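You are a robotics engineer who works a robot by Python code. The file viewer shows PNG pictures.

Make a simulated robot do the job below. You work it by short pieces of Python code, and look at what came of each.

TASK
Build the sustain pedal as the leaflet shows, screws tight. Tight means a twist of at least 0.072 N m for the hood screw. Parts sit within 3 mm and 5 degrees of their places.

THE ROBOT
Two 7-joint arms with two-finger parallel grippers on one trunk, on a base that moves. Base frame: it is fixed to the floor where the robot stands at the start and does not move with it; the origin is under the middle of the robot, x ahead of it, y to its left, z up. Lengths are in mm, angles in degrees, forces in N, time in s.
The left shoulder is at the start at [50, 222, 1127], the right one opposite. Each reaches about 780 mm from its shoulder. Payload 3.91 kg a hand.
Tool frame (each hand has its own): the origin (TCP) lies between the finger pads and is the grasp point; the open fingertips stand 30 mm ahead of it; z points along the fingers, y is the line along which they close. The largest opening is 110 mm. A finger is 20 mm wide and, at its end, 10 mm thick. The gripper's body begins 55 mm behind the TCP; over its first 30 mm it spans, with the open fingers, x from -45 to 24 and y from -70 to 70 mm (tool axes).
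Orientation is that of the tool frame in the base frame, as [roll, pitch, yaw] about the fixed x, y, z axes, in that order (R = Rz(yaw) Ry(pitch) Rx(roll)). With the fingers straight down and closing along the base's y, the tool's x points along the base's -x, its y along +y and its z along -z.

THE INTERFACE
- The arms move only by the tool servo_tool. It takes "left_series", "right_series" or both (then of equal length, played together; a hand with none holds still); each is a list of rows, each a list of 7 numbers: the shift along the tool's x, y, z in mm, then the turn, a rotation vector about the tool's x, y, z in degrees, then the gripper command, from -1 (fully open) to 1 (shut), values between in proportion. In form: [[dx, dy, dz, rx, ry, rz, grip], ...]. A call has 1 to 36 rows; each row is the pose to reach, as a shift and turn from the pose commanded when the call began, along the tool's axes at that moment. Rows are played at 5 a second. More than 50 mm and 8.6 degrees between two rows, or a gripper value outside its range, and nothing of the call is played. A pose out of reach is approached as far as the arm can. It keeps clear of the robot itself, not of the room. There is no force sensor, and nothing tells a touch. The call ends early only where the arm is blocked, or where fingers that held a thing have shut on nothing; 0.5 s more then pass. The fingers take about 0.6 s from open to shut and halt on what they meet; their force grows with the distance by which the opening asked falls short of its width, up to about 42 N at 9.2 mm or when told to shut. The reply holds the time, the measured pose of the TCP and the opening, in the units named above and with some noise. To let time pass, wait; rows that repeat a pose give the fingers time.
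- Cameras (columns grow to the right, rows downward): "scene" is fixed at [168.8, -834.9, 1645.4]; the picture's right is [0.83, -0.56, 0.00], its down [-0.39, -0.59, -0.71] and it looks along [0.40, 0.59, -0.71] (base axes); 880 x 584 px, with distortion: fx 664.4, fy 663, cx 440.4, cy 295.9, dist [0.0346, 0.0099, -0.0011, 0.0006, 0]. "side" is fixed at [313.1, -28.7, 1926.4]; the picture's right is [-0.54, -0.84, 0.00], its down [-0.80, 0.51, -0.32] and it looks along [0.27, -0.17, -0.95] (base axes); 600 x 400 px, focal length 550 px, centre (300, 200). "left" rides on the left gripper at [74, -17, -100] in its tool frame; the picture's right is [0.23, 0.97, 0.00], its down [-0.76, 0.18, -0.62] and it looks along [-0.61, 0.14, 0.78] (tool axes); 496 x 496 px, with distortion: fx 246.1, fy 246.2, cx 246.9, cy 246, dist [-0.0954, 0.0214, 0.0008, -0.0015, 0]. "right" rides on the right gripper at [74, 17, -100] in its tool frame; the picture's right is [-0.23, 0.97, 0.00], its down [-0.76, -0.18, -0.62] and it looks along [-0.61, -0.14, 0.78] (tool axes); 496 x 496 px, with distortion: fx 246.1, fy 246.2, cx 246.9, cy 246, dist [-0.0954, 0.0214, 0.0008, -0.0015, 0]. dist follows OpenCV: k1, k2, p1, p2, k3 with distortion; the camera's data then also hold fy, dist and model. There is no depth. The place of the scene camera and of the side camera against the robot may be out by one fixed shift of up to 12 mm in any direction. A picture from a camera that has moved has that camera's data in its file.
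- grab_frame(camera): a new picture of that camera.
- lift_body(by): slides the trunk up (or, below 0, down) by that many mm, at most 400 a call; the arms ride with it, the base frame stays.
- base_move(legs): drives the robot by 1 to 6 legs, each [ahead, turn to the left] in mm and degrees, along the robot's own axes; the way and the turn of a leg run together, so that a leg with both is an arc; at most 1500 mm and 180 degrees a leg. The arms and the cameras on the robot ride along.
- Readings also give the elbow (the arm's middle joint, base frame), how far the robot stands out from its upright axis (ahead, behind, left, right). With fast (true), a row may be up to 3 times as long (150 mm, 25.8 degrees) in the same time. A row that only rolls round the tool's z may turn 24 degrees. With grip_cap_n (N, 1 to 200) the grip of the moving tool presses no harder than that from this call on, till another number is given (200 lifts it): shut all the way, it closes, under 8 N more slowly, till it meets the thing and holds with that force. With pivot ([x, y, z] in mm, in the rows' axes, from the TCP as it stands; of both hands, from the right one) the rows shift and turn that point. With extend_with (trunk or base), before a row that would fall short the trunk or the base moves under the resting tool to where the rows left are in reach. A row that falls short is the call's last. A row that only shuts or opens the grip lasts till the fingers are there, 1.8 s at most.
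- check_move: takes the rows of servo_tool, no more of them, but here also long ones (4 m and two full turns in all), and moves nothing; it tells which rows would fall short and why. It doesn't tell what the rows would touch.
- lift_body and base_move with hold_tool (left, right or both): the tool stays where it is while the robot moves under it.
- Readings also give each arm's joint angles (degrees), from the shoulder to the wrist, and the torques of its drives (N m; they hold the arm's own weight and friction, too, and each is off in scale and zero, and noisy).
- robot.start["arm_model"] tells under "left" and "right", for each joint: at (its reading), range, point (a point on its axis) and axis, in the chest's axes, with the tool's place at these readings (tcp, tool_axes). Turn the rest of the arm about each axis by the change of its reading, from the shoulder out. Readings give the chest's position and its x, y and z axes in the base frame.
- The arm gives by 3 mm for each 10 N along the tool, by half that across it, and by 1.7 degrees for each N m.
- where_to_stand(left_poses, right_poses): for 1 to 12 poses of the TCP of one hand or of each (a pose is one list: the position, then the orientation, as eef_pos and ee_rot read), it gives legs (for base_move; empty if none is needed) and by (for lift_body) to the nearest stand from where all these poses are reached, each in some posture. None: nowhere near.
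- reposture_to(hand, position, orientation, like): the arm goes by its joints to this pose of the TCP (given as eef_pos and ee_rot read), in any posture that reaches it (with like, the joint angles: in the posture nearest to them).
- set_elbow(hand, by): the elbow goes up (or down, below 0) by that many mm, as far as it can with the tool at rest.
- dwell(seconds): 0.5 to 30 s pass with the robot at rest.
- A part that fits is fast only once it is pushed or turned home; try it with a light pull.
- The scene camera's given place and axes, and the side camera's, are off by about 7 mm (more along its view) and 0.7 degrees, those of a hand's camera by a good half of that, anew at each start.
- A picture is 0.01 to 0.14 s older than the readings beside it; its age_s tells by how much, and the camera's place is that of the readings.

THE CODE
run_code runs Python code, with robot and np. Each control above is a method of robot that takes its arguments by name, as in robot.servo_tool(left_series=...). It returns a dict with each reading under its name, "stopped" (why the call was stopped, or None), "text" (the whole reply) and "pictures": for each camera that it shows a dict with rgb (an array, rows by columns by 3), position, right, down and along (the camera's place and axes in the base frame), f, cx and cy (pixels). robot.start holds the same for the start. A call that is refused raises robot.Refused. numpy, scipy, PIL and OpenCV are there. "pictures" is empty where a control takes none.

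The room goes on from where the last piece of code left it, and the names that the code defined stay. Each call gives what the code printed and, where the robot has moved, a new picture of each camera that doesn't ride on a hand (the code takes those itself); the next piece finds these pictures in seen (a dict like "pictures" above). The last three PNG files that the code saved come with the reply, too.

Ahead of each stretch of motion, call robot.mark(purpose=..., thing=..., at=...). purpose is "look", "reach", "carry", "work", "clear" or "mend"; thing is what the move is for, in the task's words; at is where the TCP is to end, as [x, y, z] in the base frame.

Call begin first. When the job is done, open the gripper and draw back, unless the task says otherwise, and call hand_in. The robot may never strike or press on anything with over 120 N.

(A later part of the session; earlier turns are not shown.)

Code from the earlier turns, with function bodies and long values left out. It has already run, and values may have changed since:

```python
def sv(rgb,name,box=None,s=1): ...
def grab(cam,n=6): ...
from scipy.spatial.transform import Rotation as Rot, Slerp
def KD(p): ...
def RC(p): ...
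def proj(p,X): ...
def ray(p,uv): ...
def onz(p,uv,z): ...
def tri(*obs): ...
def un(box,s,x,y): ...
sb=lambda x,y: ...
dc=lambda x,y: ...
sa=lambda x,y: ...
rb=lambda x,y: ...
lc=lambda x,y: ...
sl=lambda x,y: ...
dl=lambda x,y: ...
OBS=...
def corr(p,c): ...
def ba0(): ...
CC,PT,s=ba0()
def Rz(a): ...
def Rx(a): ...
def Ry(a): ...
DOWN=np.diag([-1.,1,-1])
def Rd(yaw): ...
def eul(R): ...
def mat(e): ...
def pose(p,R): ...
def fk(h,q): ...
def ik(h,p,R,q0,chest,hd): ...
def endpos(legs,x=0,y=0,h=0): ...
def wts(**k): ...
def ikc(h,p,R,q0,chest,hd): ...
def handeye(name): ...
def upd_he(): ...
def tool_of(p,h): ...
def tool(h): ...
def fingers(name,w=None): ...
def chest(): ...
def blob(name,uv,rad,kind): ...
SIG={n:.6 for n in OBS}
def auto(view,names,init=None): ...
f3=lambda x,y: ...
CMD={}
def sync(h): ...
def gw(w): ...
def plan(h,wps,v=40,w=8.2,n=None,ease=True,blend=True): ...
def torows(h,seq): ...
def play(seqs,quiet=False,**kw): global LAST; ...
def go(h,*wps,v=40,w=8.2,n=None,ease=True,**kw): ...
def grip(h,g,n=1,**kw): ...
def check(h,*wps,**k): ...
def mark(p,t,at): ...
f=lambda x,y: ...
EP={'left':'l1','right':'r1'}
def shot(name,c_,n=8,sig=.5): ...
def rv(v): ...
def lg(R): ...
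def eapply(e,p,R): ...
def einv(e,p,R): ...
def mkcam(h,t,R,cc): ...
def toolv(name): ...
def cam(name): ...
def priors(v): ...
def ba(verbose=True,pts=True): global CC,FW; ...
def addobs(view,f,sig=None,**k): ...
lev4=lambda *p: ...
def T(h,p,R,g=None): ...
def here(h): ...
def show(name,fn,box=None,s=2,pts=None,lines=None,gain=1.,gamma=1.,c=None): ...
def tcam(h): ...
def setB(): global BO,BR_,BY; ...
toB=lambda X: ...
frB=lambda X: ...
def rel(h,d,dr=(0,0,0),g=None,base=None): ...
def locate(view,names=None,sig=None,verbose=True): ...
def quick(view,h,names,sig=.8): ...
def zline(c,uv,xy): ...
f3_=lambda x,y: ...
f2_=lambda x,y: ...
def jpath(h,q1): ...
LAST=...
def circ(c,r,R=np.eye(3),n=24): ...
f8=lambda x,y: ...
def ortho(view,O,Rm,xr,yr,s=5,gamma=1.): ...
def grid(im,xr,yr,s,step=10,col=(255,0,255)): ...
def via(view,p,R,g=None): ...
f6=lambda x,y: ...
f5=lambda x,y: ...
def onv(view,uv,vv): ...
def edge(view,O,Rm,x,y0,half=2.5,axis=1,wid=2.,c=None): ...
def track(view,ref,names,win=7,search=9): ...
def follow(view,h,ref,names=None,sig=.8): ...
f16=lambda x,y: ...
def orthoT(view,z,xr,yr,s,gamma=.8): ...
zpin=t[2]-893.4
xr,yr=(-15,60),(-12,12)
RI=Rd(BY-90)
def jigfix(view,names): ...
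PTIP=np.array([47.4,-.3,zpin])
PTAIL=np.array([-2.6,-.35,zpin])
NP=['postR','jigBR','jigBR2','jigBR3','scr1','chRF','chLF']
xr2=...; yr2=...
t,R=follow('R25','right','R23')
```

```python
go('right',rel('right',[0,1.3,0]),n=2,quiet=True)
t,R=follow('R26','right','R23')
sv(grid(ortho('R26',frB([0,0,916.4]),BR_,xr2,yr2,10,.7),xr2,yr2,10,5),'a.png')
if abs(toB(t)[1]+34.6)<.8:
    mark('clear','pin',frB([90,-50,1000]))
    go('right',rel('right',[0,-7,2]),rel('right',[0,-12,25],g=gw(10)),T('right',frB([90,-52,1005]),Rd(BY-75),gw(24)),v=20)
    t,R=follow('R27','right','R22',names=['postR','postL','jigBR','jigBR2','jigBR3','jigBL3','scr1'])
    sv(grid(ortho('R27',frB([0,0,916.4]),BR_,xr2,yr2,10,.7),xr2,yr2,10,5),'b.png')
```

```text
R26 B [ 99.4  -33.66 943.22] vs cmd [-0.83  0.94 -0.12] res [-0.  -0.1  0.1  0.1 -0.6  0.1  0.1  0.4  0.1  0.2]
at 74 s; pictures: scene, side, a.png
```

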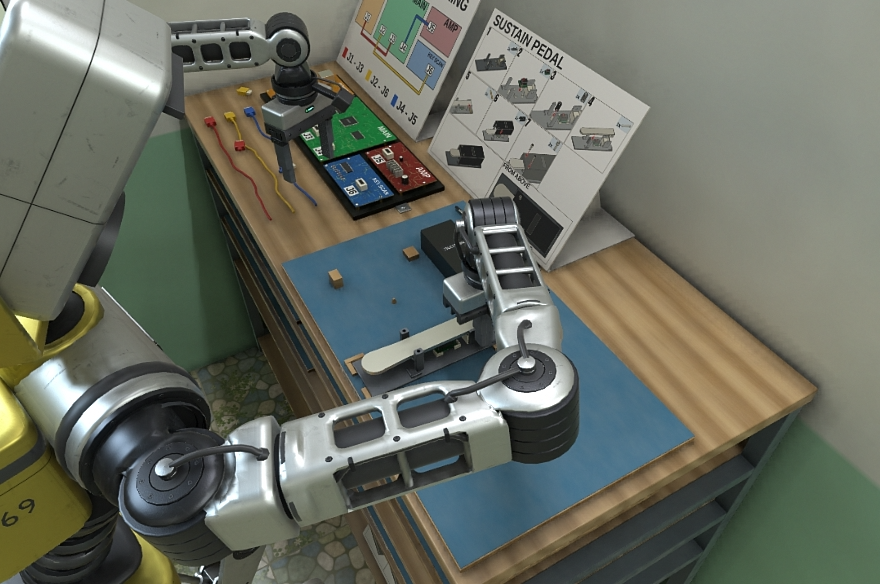

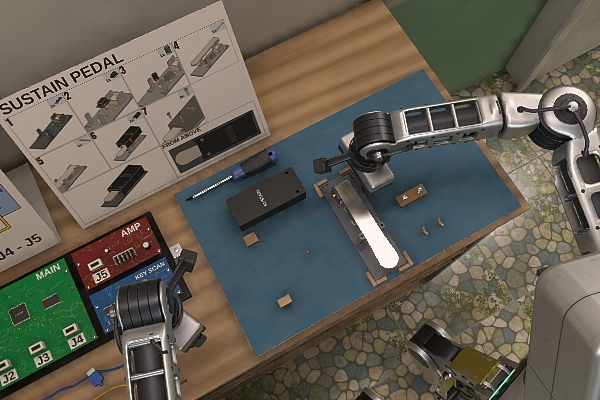

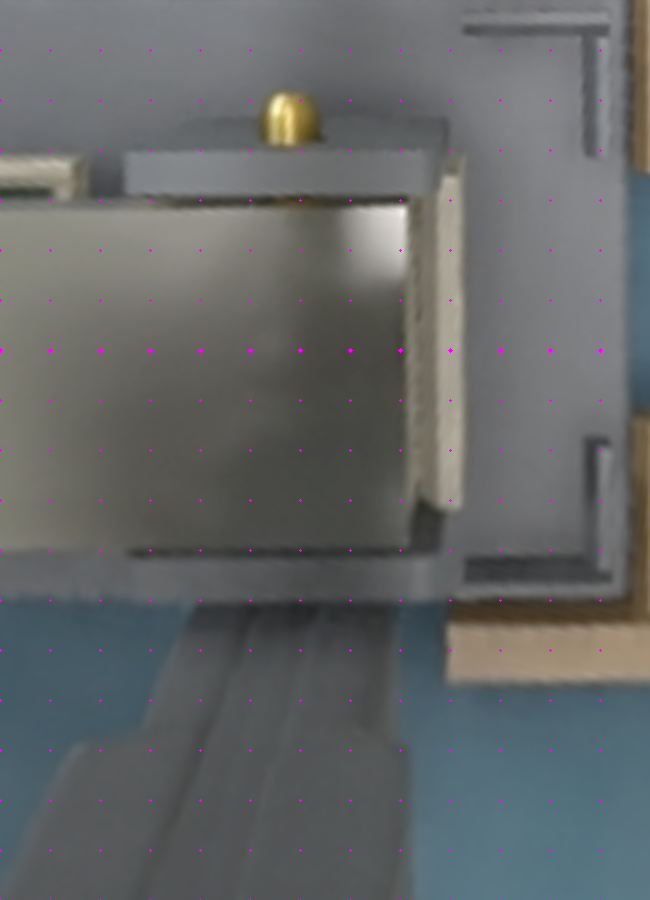

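```python
mark('clear','pin',frB([90,-52,1005]))
go('right',rel('right',[0,-7,2]),rel('right',[0,-12,25],g=gw(10)),T('right',frB([90,-52,1005]),Rd(BY-75),gw(24)),v=20)
t,R=follow('R27','right','R22',names=['postR','jigBR','jigBR2','jigBR3','scr1'])
sv(grid(ortho('R27',frB([0,0,916.4]),BR_,xr2,yr2,8,.7),xr2,yr2,8,5),'a.png')
HO=(PT['hoodh1']+PT['hoodh2'])/2; d=PT['hoodh2']-PT['hoodh1']; HY=np.degrees(np.arctan2(d[1],d[0]))+90; print(HO,HY)
xr3,yr3=(-25,150),(-40,40)
sv(np.vstack([grid(ortho(v,HO,Rz(HY),xr3,yr3,6,.6),xr3,yr3,6) for v in ('S0','D0','L1')]),'b.png')
tipD=tri((cam('S0'),sa(815,100)),(cam('D0'),np.array([185.7,199.5])),(cam('L0'),lc(1125,959))); holeD=tri((cam('S0'),sa(1158,391)),(cam('D0'),dc(3,25)),(cam('L0'),lc(733,917))); print(tipD,holeD)
d=tipD[0]-holeD[0]; DY=np.degrees(np.arctan2(d[1],d[0])); DR=Rz(DY)@Ry(4.5); print(DY)
xr4,yr4=(-220,15),(-25,25)
sv(np.vstack([grid(ortho(v,tipD[0],DR,xr4,yr4,6,.7),xr4,yr4,6) for v in ('S0','D0','L1')]),'c.png')
```

```text
right t 75.0 pos [ 555.67 -354.15 1004.1 ] err [ 0.14 -0.25 -0.93] rot err [ 0.08 -0.26  0.11] w 23.9 
   q [103.5, 38.3, -96.5, 91.0, -79.5, 91.6, -36.8] tau [11.19, -0.78, 4.82, -1.51, 0.13, 0.02, -0.01]
  lost scr1 0.8041265
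  lost scr1 0.80340564
R27 B [  89.21  -51.24 1004.59] vs cmd [-0.79  0.76 -0.41] res [-0.  -0.   0.1 -0.  -0.2  0.1 -0.  -0. ]
[ 632.09 -222.86  931.28] 85.99658935872722
(array([724.43, -32.53, 895.19]), [array([0.3, 0. ]), array([-0. ,  0.5]), array([-0.1,  0.2])]) (array([ 708.68, -220.87,  922.78]), [array([0., 0.]), array([0.2, 0. ]), array([0.2, 0.1])])
85.21933710047726
at 75 s; pictures: scene, side, a.png, b.png, c.png
```

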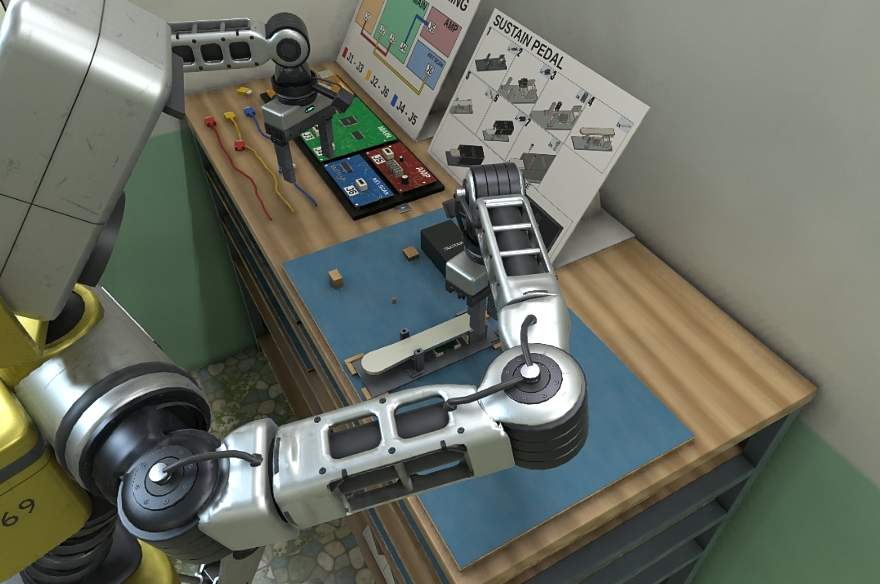

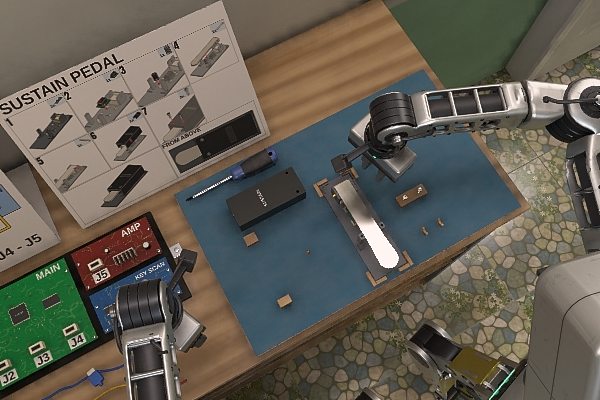

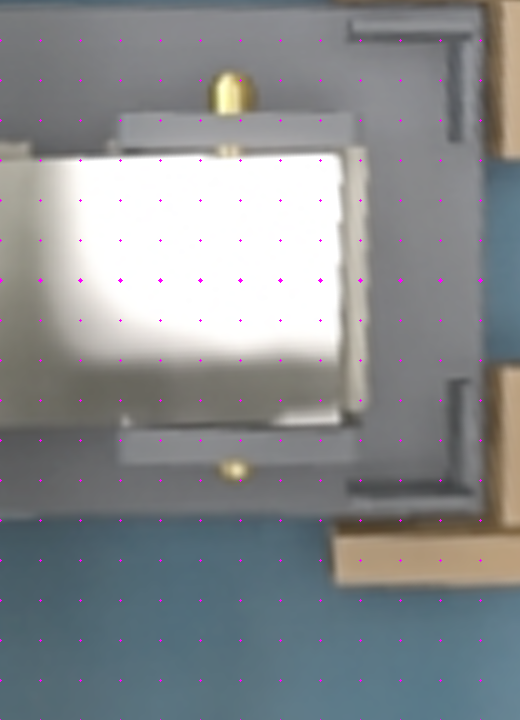

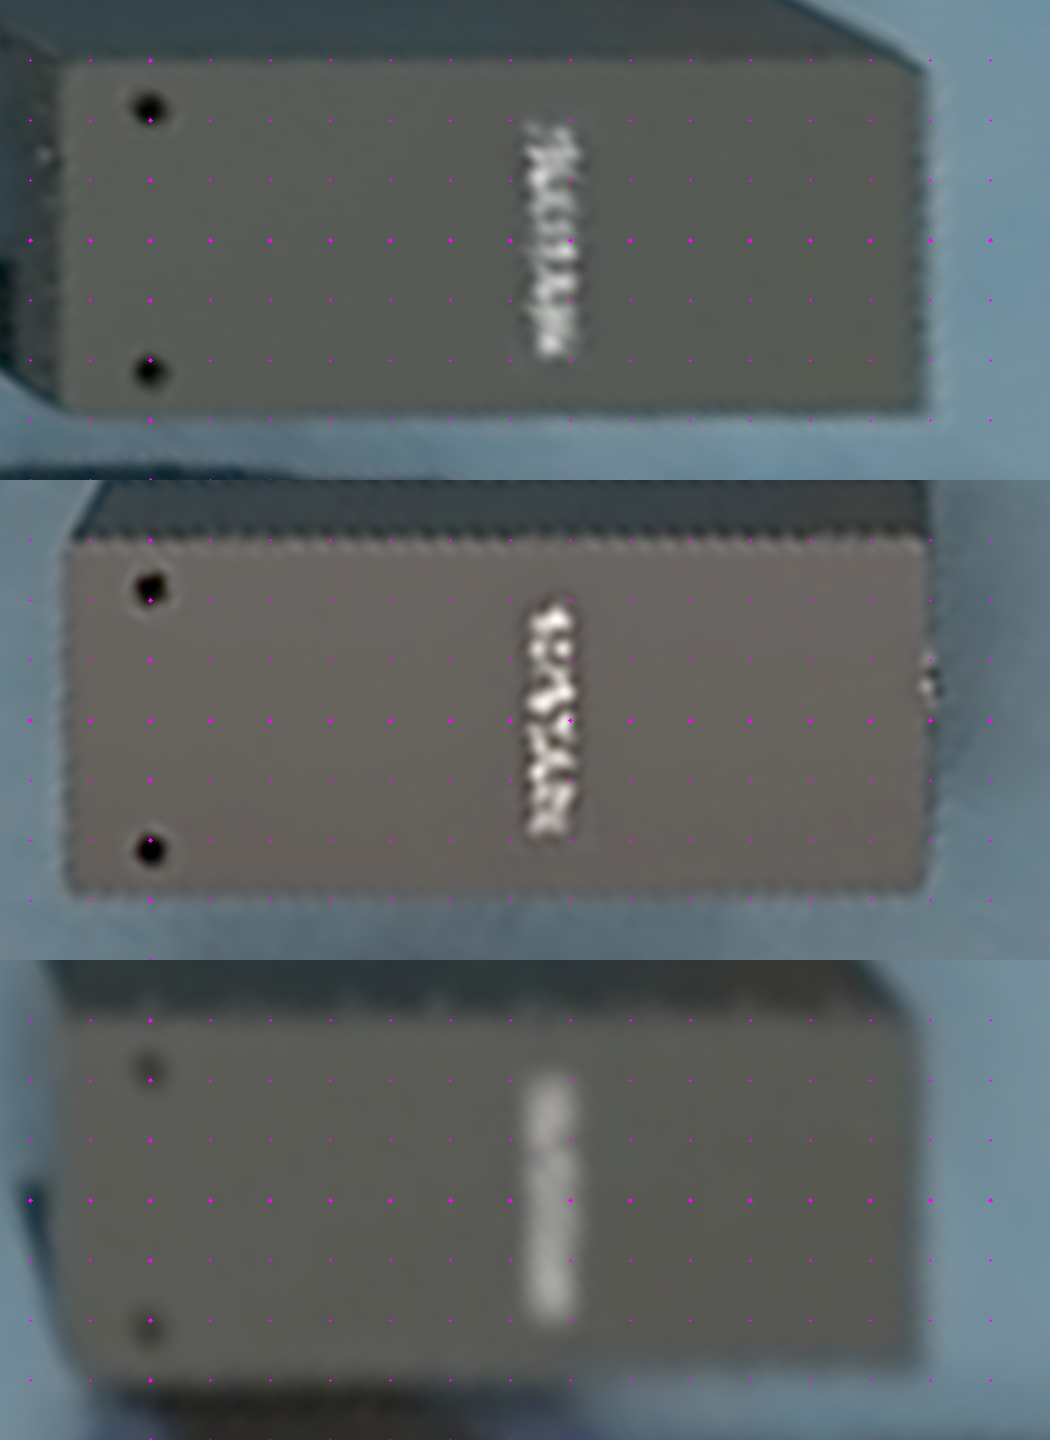

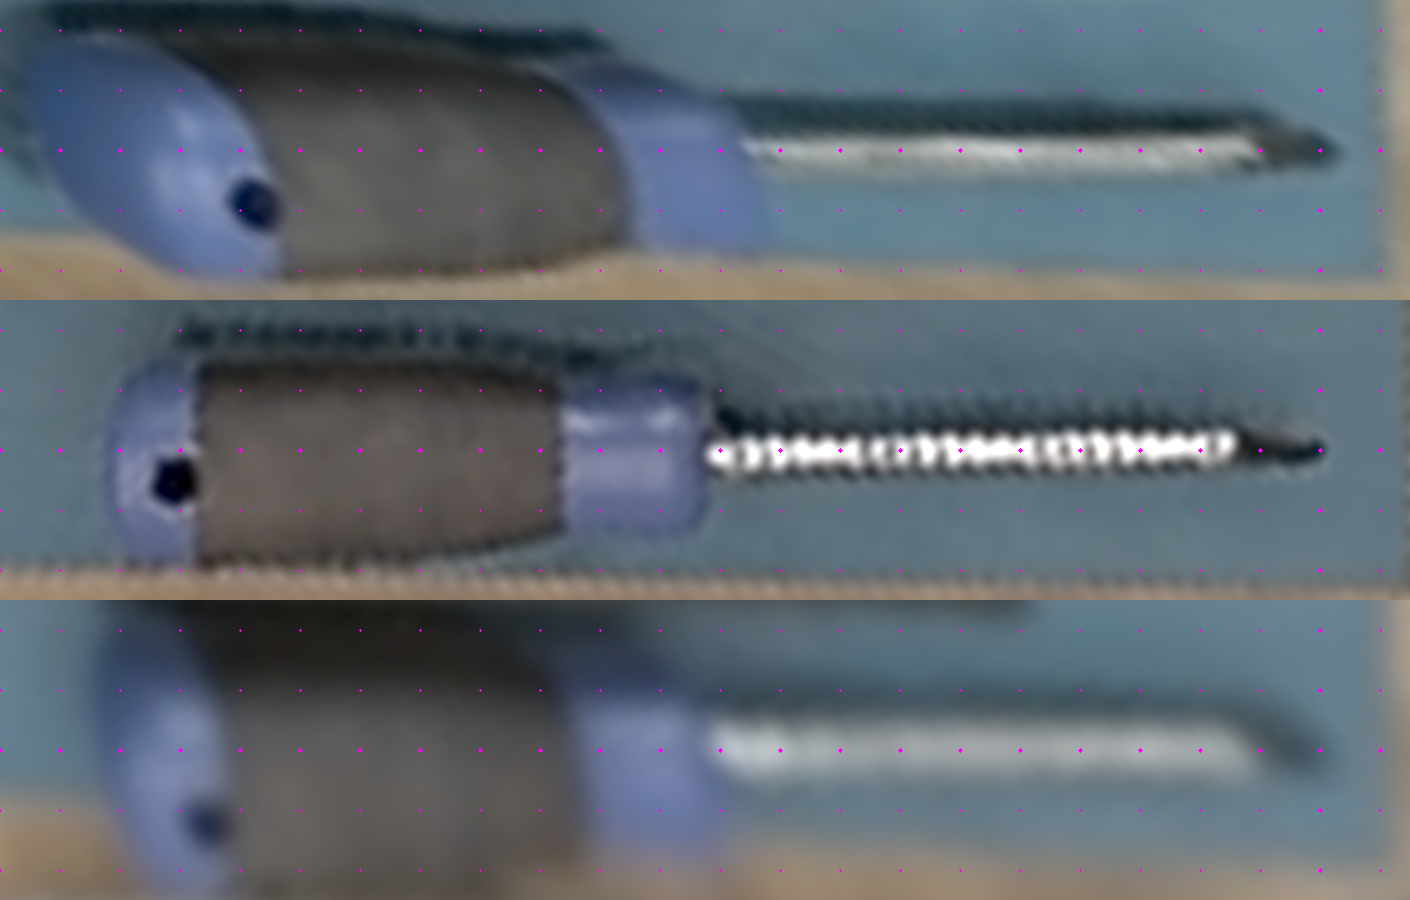

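```python
gh=HO+Rz(86.2)@[55,0,0]
for hd,cz in ((-16,1128),(-16,1230)):
    ch=np.array([60,-284,cz]); print(hd,cz)
    q=np.array(LAST['left_joint angles'])
    RDg=DR@DOWN; Rv=Rot.align_vectors([[0,0,-1]],[DR[:,0]])[0].as_matrix()
    for n,p,R in [('hood',gh+[0,0,10],Rd(86)),('hoodup',gh+[0,0,70],Rd(86)),('hoodp',frB([55,0,1000]),Rd(-4)),('drv',[715,-147,925],RDg),('drvup',[690,-147,1020],RDg),('ho',[480,-215,1060],Rv@RDg),('ho2',[480,-215,1060],Rz(25)@Rv@RDg)]:
        q,e,el=ikc('left',p,R,q,ch,hd); print(n,q.round(0),round(e,1),el.round(0),R[:,2])
    q=np.array(LAST['right_joint angles'])
    for n,p,R in [('scr',frB([30,-132,935]),Rd(-4)),('pL',frB([0,22,980]),Rd(-4)),('pR',frB([0,-22,980]),Rd(-4)),('dL',frB([0,22,1115]),Rd(-4)),('ho',[480,-235,1125],Rd(-4)),('houp',[480,-235,1200],Rd(-4))]:
        q,e,el=ikc('right',p,R,q,ch,hd); print(n,q.round(0),round(e,1),el.round(0))
```

```text
-16 1128
hood [ 94.  45. -96.  80.  93. -88. 137.] 0.0 [ 439.   43. 1142.] [ 0.  0. -1.]
hoodup [103.  44. -99.  79.  99. -92. 136.] 0.0 [ 436.   40. 1178.] [ 0.  0. -1.]
hoodp [106.  32. -99.  97. 103. -88.  75.] 0.0 [ 452.  -20. 1197.] [ 0.  0. -1.]
drv [ 88.  35. -88.  49.  92. -87. 115.] 0.0 [ 457.   -5. 1118.] [-0.01 -0.08 -1.  ]
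drvup [102.  39. -96.  59. 101. -94. 121.] 0.0 [ 446.   16. 1176.] [-0.01 -0.08 -1.  ]
ho [ 10.  35.  10. 117. 118. -74. 130.] 0.0 [278.  65. 894.] [-0.08 -1.   -0.  ]
ho2 [ -4.  33.  16. 136.  94. -53. 146.] 0.0 [218.  76. 881.] [ 0.35 -0.94 -0.  ]
scr [  99.   15. -102.   87.  -81.   81. -122.] 0.0 [ 308. -649. 1169.]
pL [ 104.   -8.  -98.   75.  -74.   84. -110.] 0.0 [ 337. -528. 1197.]
pR [ 105.   -1. -100.   83.  -73.   82. -111.] 0.0 [ 330. -569. 1203.]
dL [ 122.  -11.  -97.   64.  -56.   93. -118.] 0.0 [ 303. -508. 1281.]
ho [ 122.  -20.  -96.   51.  -56.   96. -121.] 0.1 [ 303. -459. 1272.]
houp [ 128.  -23.  -90.   38.  -56.  106. -126.] 7.5 [ 286. -440. 1291.]
-16 1230
hood [ 78.  43. -89.  77.  83. -81. 136.] 0.0 [ 438.   36. 1181.] [ 0.  0. -1.]
hoodup [ 87.  45. -93.  80.  89. -85. 137.] 0.0 [ 439.   42. 1219.] [ 0.  0. -1.]
hoodp [ 90.  32. -98.  97.  89. -82.  77.] 0.0 [ 461.  -21. 1229.] [ 0.  0. -1.]
drv [ 74.  31. -78.  42.  83. -80. 111.] 0.0 [ 453.  -23. 1160.] [-0.01 -0.08 -1.  ]
drvup [ 87.  41. -89.  61.  93. -86. 121.] 0.0 [ 448.   22. 1219.] [-0.01 -0.08 -1.  ]
ho [  0.  32.   7. 109. 118. -75. 111.] 0.0 [233.  62. 978.] [-0.08 -1.   -0.  ]
ho2 [-14.  23.  13. 126.  99. -54. 119.] 0.0 [156.  46. 962.] [ 0.35 -0.94 -0.  ]
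scr [  84.   15. -101.   84.  -95.   77. -122.] 0.0 [ 311. -645. 1193.]
pL [  88.   -9.  -99.   75.  -90.   81. -108.] 0.0 [ 344. -529. 1216.]
pR [  90.   -1. -101.   82.  -89.   79. -109.] 0.0 [ 339. -571. 1224.]
dL [ 109.   -9.  -98.   74.  -69.   85. -112.] 0.0 [ 330. -525. 1322.]
ho [ 109.  -17.  -97.   63.  -68.   88. -114.] 0.0 [ 330. -482. 1318.]
houp [ 119.  -19.  -96.   55.  -59.   94. -119.] 0.1 [ 311. -467. 1362.]
at 75 s; pictures: none, as the robot has not moved
```

```python
def resync(ep):
    for h in ('left','right'):
        p,R=tool(h); p2,R2=np.array(LAST[h+'_eef_pos']),mat(LAST[h+'_ee_rot'])
        CMD[h]=((p+p2)/2,Rot.from_matrix([R,R2]).mean().as_matrix()); EP[h]=h[0]+ep
mark('reach','hood',gh+[0,0,10])
LAST=robot.base_move(legs=[[13,-28.0]]); print(LAST['text'])
resync('3')
shot('L9','left',sig=.8)
fb=show('L9','a.png',(0,0,496,330),3,pts=[PT[n] for n in PT if n[:3] in('jig','pos','hoo','chL','chR','scr')])
```

```text
t: 77.1
left_eef_pos: [631.3, -172.1, 1029.1]
left_ee_rot: [180.0, -0.1, -97.9]
left_width: 80.1
left_joint angles: [114.9, 40.7, -112.5, 77.6, 109.5, -88.7, 130.4]
left_joint torques: [18.7, -1.21, 4.62, -1.44, -0.19, -0.05, -0.03]
left_elbow: [425.7, 33.2, 1222.5]
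right_eef_pos: [478.0, -581.2, 1004.2]
right_ee_rot: [179.9, 0.1, 73.6]
right_width: 23.9
right_joint angles: [103.5, 38.2, -96.5, 90.9, -79.5, 91.6, -36.7]
right_joint torques: [10.95, -0.64, 4.77, -1.11, 0.05, -0.02, -0.03]
right_elbow: [236.2, -736.8, 1184.2]
trunk travel left (down, up): [-369.0, 113.0]
robot x, y, heading: [57.9, -283.4, -15.3]
stands out: [579.0, 293.0, 473.0, 456.0]
chest position: [60.4, -284.8, 1126.9]
chest axes: [[0.9641, -0.2654, 0.0], [0.2654, 0.9641, -0.0001], [0.0, 0.0001, 1.0]]
at 77 s; pictures: scene, side, a.png
```

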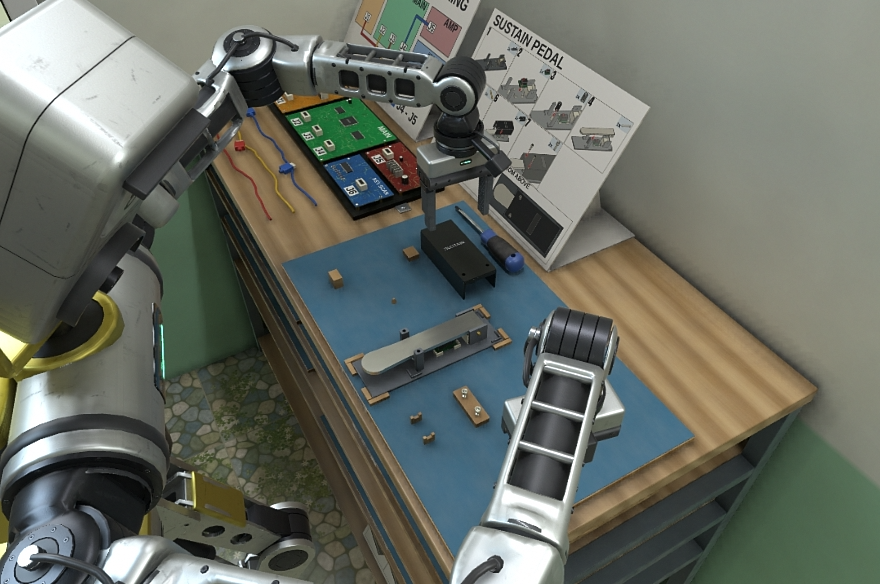

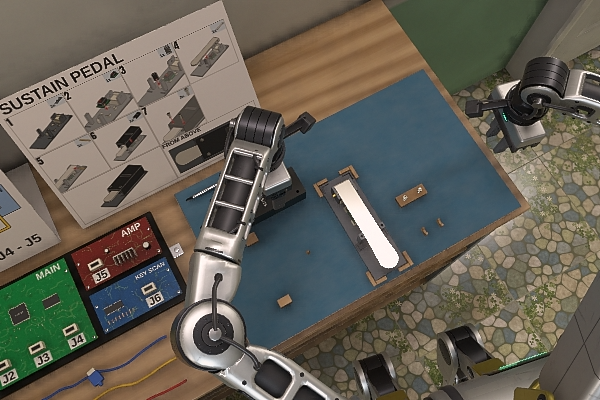

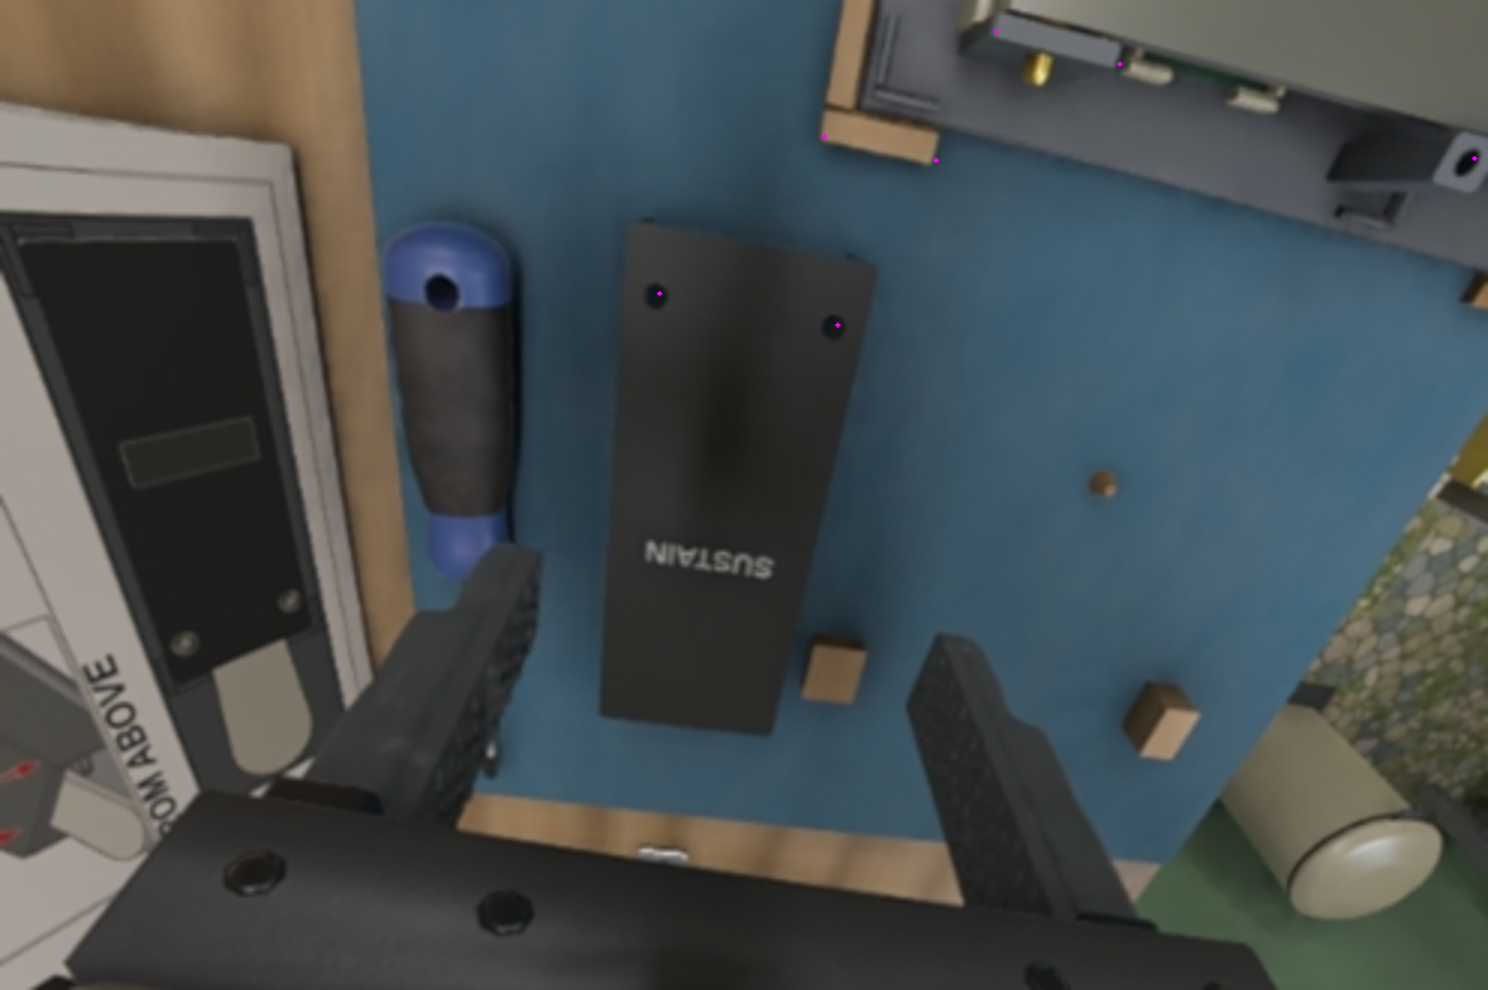

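```python
addobs('L9',fb,hoodh1=(833,327),hoodh2=(656,295),jigBL=(821,138),jigBL2=(932,165),postL=(1467,162))
auto('L9',['hoodh1','hoodh2','postL']); locate('L9')
c=cam('L9'); hc=np.array([onz(c,fb(*u),HO[2]) for u in [(627,222),(878,267),(771,737),(599,716)]]); print((hc-HO)@Rz(86.2))
print([(edge('L9',HO,Rz(86.2),s_,-30),edge('L9',HO,Rz(86.2),s_,30)) for s_ in (0,30,60,120)])
gh=HO+Rz(86.2)@[52,0,13]; RH=Rd(86.2)
go('left',via('L9',gh+[0,0,35],RH,gw(76)),via('L9',gh,RH),v=25)
shot('L10','left',sig=.8); auto('L10',['hoodh1','hoodh2']); t,R=locate('L10'); print(t-gh)
grip('left',1.,grip_cap_n=30)
shot('L11','left',sig=1)
fb=show('L11','a.png',(0,0,496,330),3)
```

```text
L9 hoodh1 [-0. -0.]; L9 hoodh2 [-0.1  0.4]; L9 postL [-0.1  0.1]; 
L9 B [ 152.24  133.76 1030.78] vs cmd [-0.82 -0.83  0.46] res [-0.  -0.1  0.1  0.1 -0.  -0.  -0.3  0.4 -0.2 -0.7]
[[-14.7  -29.91   0.  ]
 [-14.77  29.49   0.  ]
 [128.91  29.52   0.  ]
 [128.73 -29.77   0.  ]]
[(-30.02, 29.72), (-29.88, 29.63), (-29.88, 29.41), (-29.93, 29.45)]
left t 78.6 pos [ 636.35 -168.78  944.77] err [-0.05  1.42  0.96] rot err [ 0.03  0.18 -0.  ] w 77.0 
   q [106.2, 41.1, -115.5, 78.7, 105.3, -78.4, 134.9] tau [20.03, -1.24, 4.43, -1.24, -0.25, -0.11, -0.04]
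L10 hoodh1 [-1.2  1.4]; L10 hoodh2 [-0.6  1.9]; 
L10 B [158.36 135.59 944.25] vs cmd [-0.05 -0.84  0.44] res [ 0.  0.  0. -0.]
[ 0.77 -0.06 -0.03]
left t 80.0 pos [ 635.25 -168.01  944.58] err [-1.15  2.19  0.76] rot err [-0.1   0.05  0.02] w 59.6 
   q [106.4, 41.3, -115.4, 79.1, 105.2, -78.5, 135.1] tau [20.06, -0.74, 4.44, -1.22, -0.18, -0.02, 0.04]
at 80 s; pictures: scene, side, a.png
```

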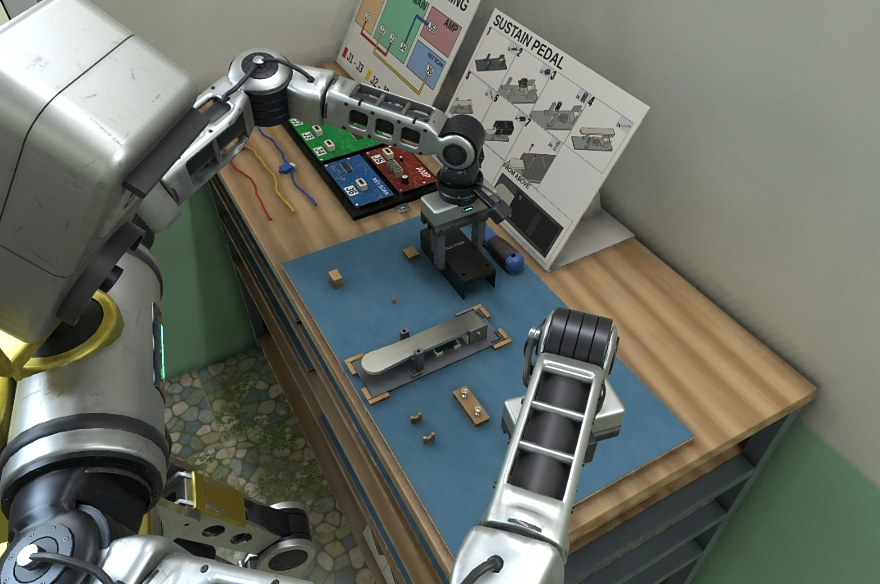

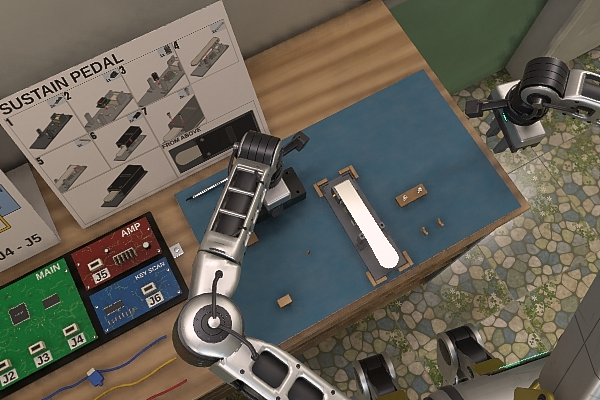

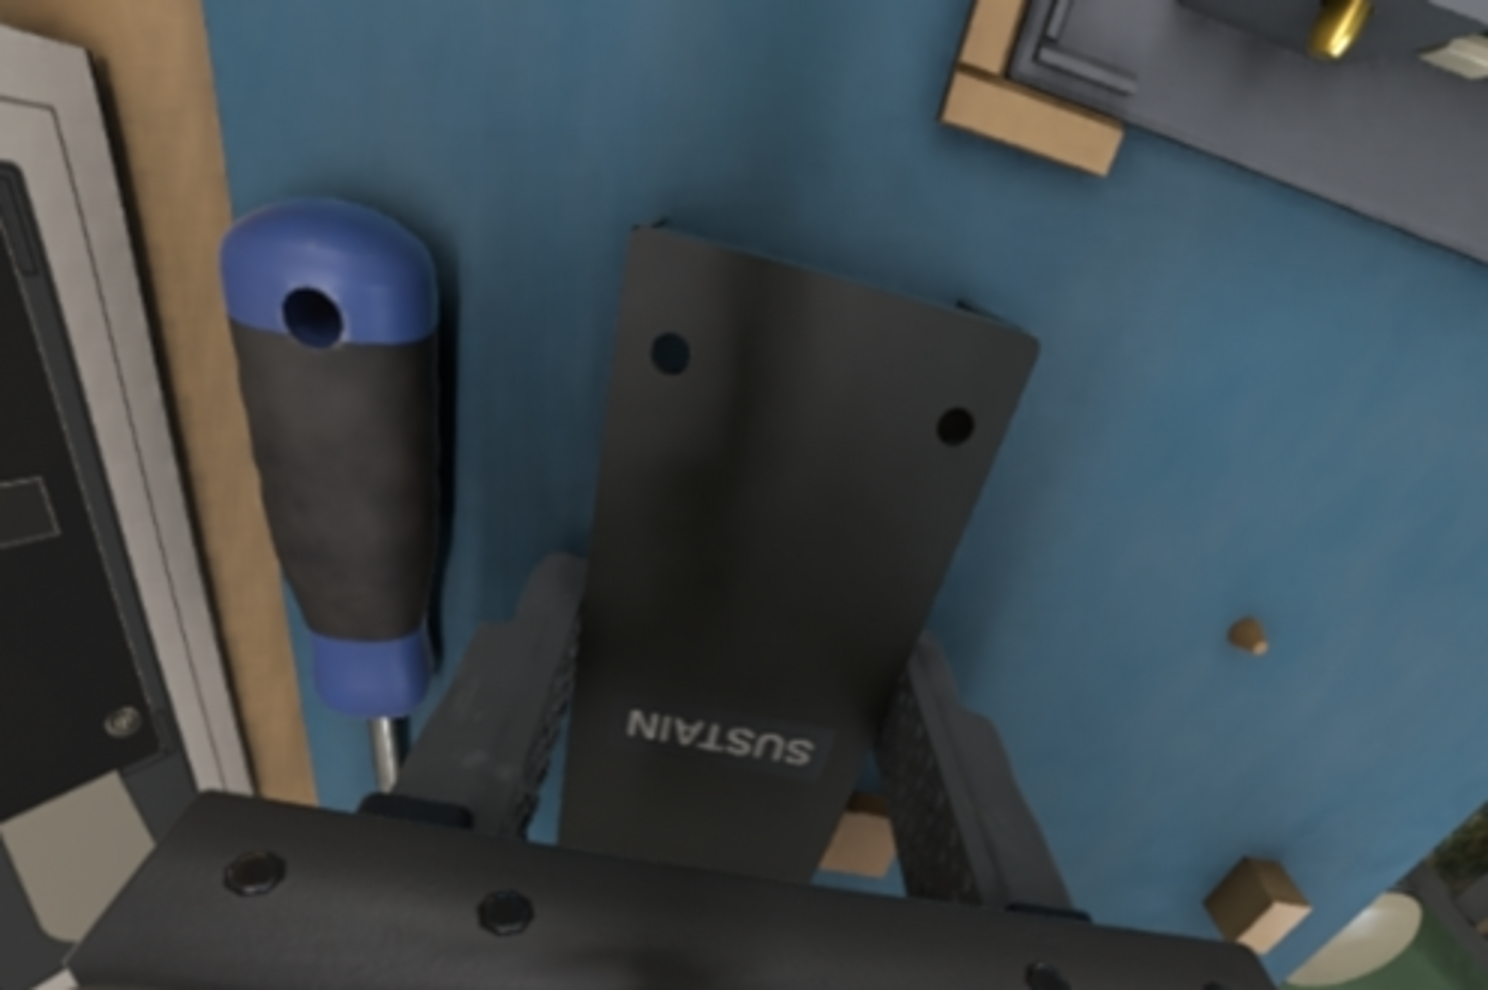

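```python
tl=tcam('left')
def hoodT(view):
    u1,u2=blob(view,f3_(955,426),10,'dark'),blob(view,f3_(670,354),10,'dark')
    a,b=onz(tl,u1,13.),onz(tl,u2,13.); return a,b
a,b=hoodT('L11'); print(a,b,np.linalg.norm(a-b))
print([(edge('L11',[0,0,13],np.eye(3),x,-30,c=tl),edge('L11',[0,0,13],np.eye(3),x,30,c=tl)) for x in (60,40,25,-38)])
HT=(a+b)/2; RHP=Rd(BY); tgt=frB([0,0,936.3])-RHP@HT; print(toB(tgt))
mark('carry','hood',tgt)
p0,R0_=CMD['left']
go('left',(p0+[0,0,48],R0_),(p0+[-15,-15,66],Rd(74)),T('left',tgt+[12,14,60],Rd(6)),T('left',tgt+[0,0,54],RHP),T('left',tgt+[0,0,42.5],RHP),v=25)
shot('L12','left',sig=.8)
fb=show('L12','a.png',(0,0,496,330),3,pts=[PT[n] for n in PT if n[:3] in('jig','pos','scr')],gamma=.8)
```

```text
[52.67 21.79 13.  ] [ 52.73 -21.69  13.  ] 43.48007695851282
[(-29.71, 29.75), (-29.82, 29.69), (-29.67, 29.65), (-29.83, 29.86)]
[ 52.7   -0.05 949.3 ]
left t 83.5 pos [ 520.74 -299.87  993.22] err [-1.23 -0.42  1.42] rot err [-0.11 -0.11  0.01] w 59.6 
   q [108.6, 30.6, -103.9, 97.1, 105.2, -83.9, 75.4] tau [19.56, -0.19, 4.81, -0.83, -0.17, -0.12, -0.09]
at 83 s; pictures: scene, side, a.png
```

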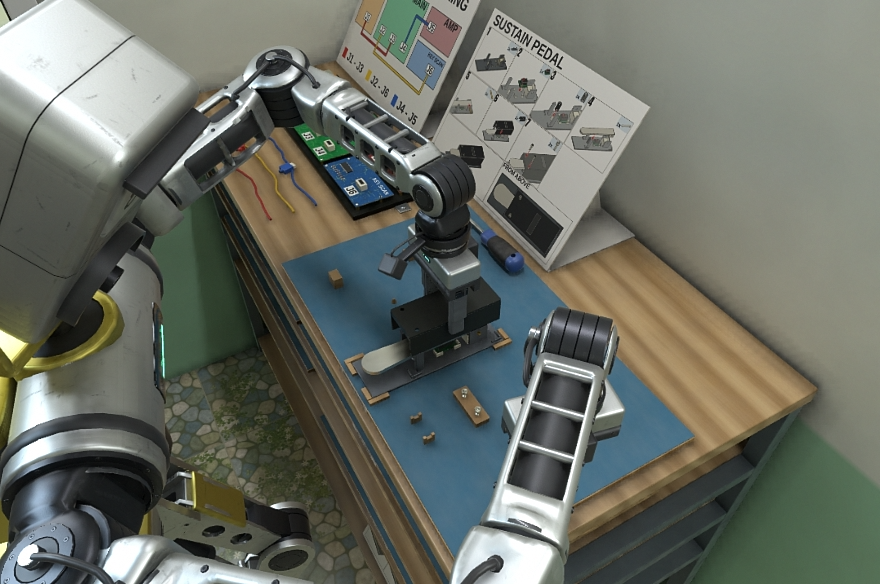

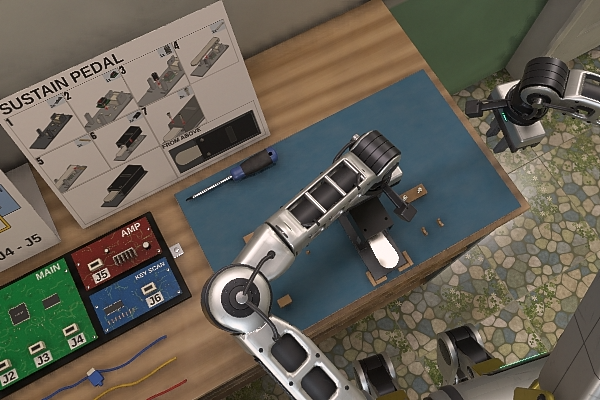

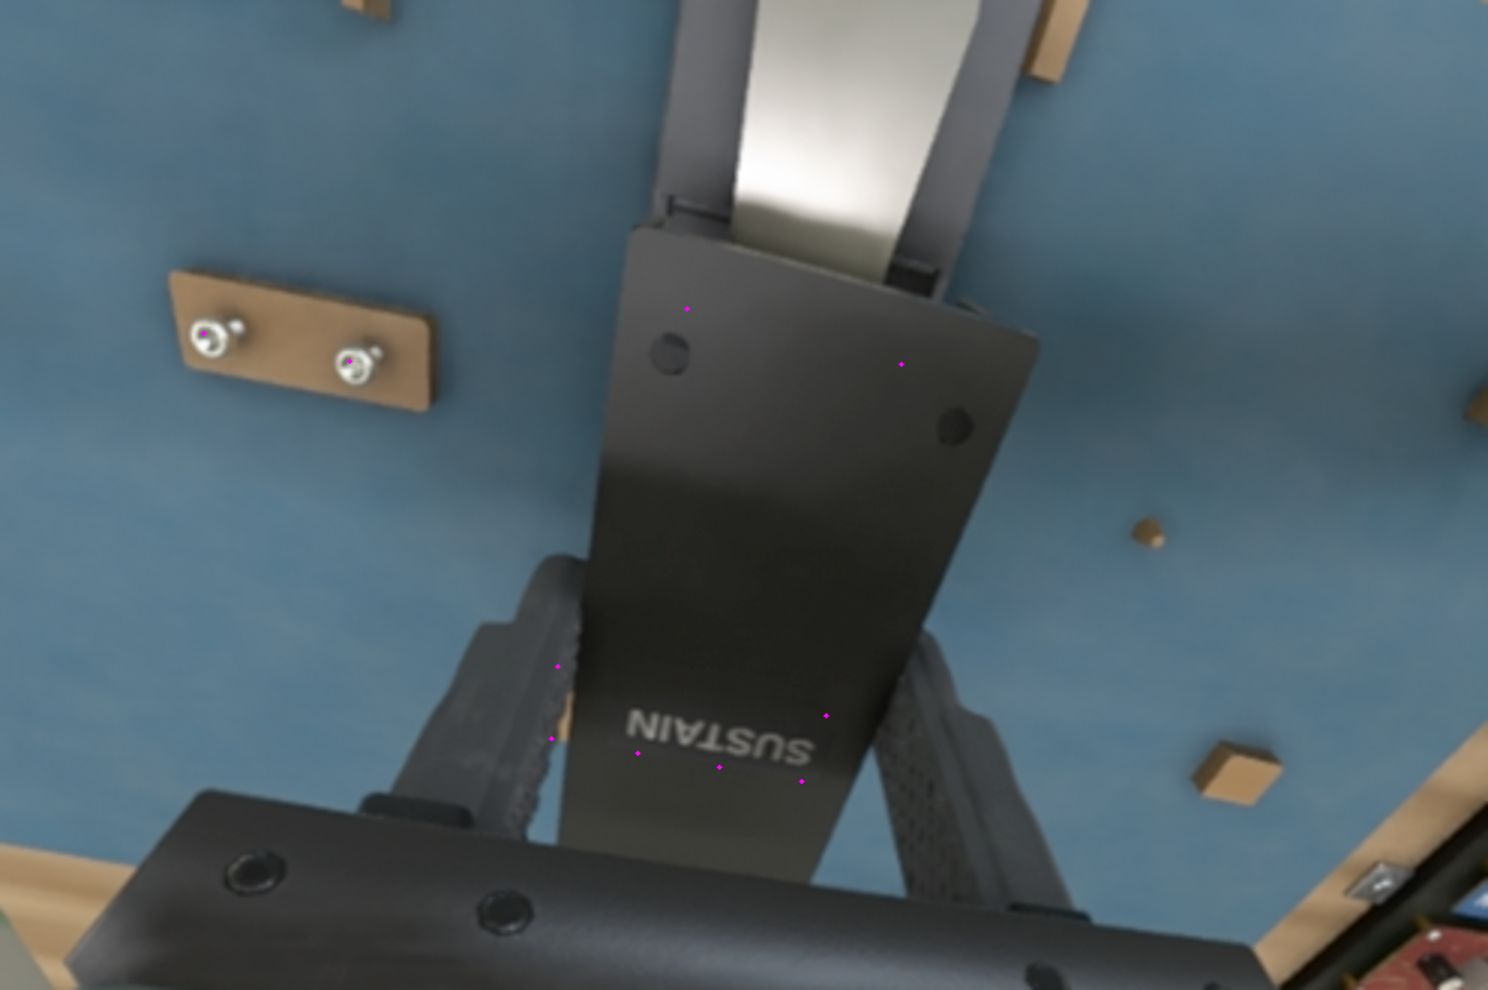

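```python
c=cam('L12')
for n,u,z in (('jigFL2',(1056,82),896.15),('wpeg',(1152,536),897),('wblk',(1254,804),901),('hold1',(428,412),898)):
    PT[n]=onz(c,fb(*u),z); OBS[n]={}; SIG[n]=.4
NL=['scr1','scr2','jigFL2','wpeg','wblk','hold1']
track('L12','L8',NL); locate('L12'); track('L12','L8',NL,search=3); t,R=locate('L12'); print(lg(R@RHP.T)@BR_)
print('holes',toB(t+R@HT),'bottom front',toB(t+R@(HT+[14.7,0,41])),'bottom rear',toB(t+R@(HT+[-129,0,41])))
O=frB([0,0,895.2]); print('plate edges',[(edge('L12',O,BR_,u,-35),edge('L12',O,BR_,u,35)) for u in (-45,-35,-25)])
print([(edge('L12',[0,0,13],np.eye(3),x,-30,c=tl),edge('L12',[0,0,13],np.eye(3),x,30,c=tl)) for x in (60,25,-38)])
O=frB([0,0,895.2]); print('plate edges L8',[(edge('L8',O,BR_,u,-35),edge('L8',O,BR_,u,35)) for u in (-45,-35,-25)])
xr3,yr3=(-40,20),(-42,42)
sv(np.hstack([grid(ortho(v,frB([0,0,898]),BR_,xr3,yr3,10,.6),xr3,yr3,10,5) for v in ('L8','L12')]),'a.png')
```

```text
L12 B [ 51.05  -0.5  993.23] vs cmd [-1.65 -0.44  1.43] res [ 0.1  0.1  0.1  0.2 -0.1 -0.1 -0.2  0.1  0.3  0.   0.  -0.1]
L12 B [ 51.07  -0.49 993.21] vs cmd [-1.63 -0.44  1.41] res [ 0.   0.1  0.1  0.1 -0.1 -0.  -0.1  0.1  0.3  0.   0.  -0.1]
[-0.04 -0.16 -0.01]
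holes [ -1.59  -0.44 980.07] bottom front [-16.18  -0.47 939.02] bottom rear [127.52  -0.49 939.42]
plate edges [(-35.16, 35.64), (-34.88, 35.53), (-35.15, 35.84)]
[(-29.67, 29.75), (-29.66, 29.54), (-29.85, 29.46)]
plate edges L8 [(-35.21, 35.56), (-35.22, 35.53), (-35.26, 35.36)]
at 83 s; pictures: a.png
```

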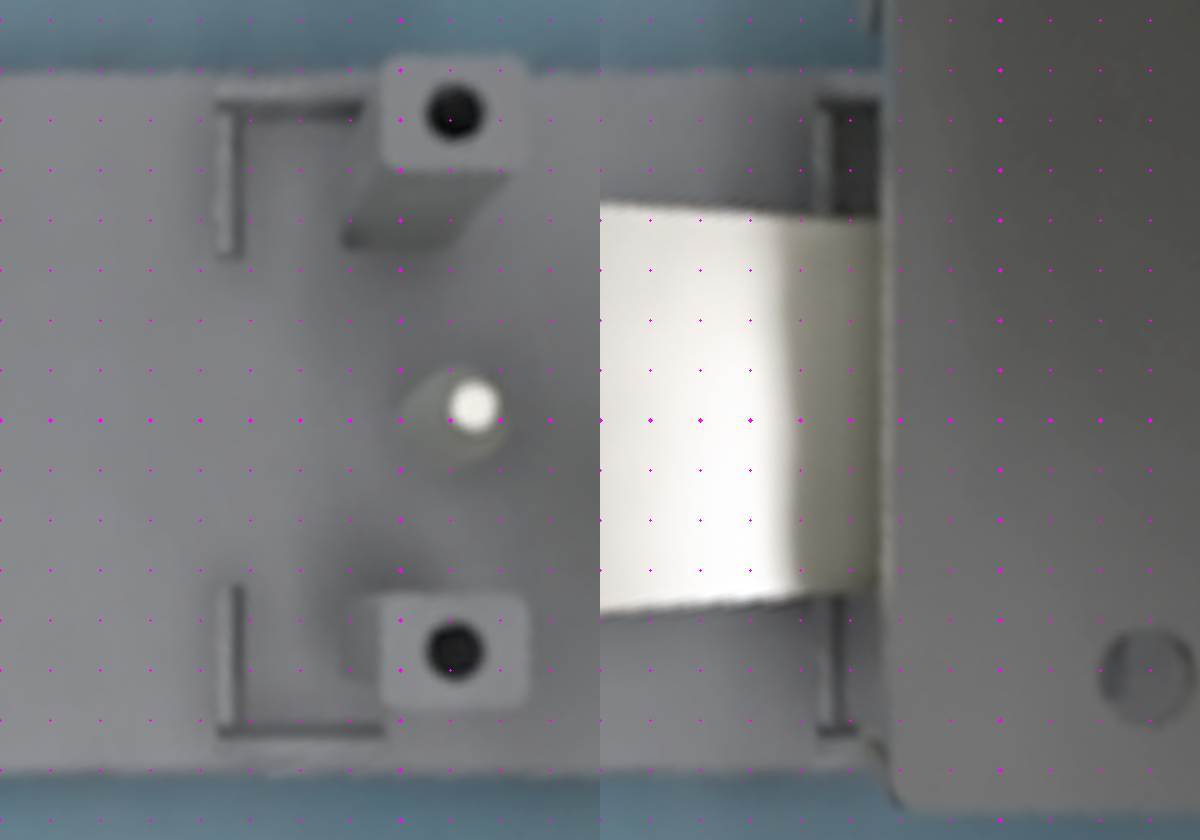

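```python
def hoodrep(t,R): print(lg(R@RHP.T)@BR_,'holes',toB(t+R@HT),'bottom front',toB(t+R@(HT+[14.7,0,41])),'bottom rear',toB(t+R@(HT+[-129,0,41])))
go('left',rel('left',[1.5,.5,-3],[0,.1,0]),rel('left',[1.5,.5,-11],[0,.1,0]),v=3.5)
t,R=follow('L13','left','L12',NL); hoodrep(t,R)
if abs(t[2]-982.2)<1.3 and abs(toB(t)[1])<.9:
    e=-toB(t+R@HT)*[.7,.7,0]
    go('left',rel('left',e+[0,0,-4]),rel('left',e+[0,0,-27]),v=7)
    t,R=follow('L14','left','L13',NL); hoodrep(t,R)
    fb=show('L14','a.png',(150,0,400,250),4,gamma=.6)
```

```text
left t 84.8 pos [ 524.04 -299.15  982.52] err [ 0.54 -0.1   1.72] rot err [-0.08 -0.2  -0.02] w 59.6 
   q [107.3, 30.6, -104.5, 96.9, 104.0, -83.0, 75.2] tau [18.18, -0.61, 4.41, -1.09, -0.23, 0.05, -0.02]
L13 B [ 53.78   0.53 982.12] vs cmd [-0.42  0.09  1.32] res [-0.  -0.  -0.1  0.  -0.1 -0.  -0.1  0.   0.2  0.1  0.1 -0.1]
[-0.03 -0.16  0.03] holes [  1.12   0.56 968.98] bottom front [-13.47   0.53 927.94] bottom rear [130.23   0.6  928.33]
left t 86.2 pos [ 521.87 -299.44  954.84] err [-0.82 -0.05  1.04] rot err [-0.04 -0.29  0.08] w 59.6 
   q [104.5, 30.6, -105.7, 97.8, 101.2, -80.3, 76.3] tau [18.49, -0.76, 4.32, -1.37, -0.17, -0.09, -0.02]
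L14 B [ 52.13  -0.08 955.02] vs cmd [-1.29 -0.13  1.22] res [-0.1 -0.1 -0.1 -0.2 -0.1  0.  -0.1  0.1  0.2  0.2  0.1 -0.2]
[ 0.   -0.26  0.06] holes [ -0.52  -0.08 941.78] bottom front [-15.03  -0.1  900.72] bottom rear [128.67   0.06 901.36]
at 86 s; pictures: scene, side, a.png
```

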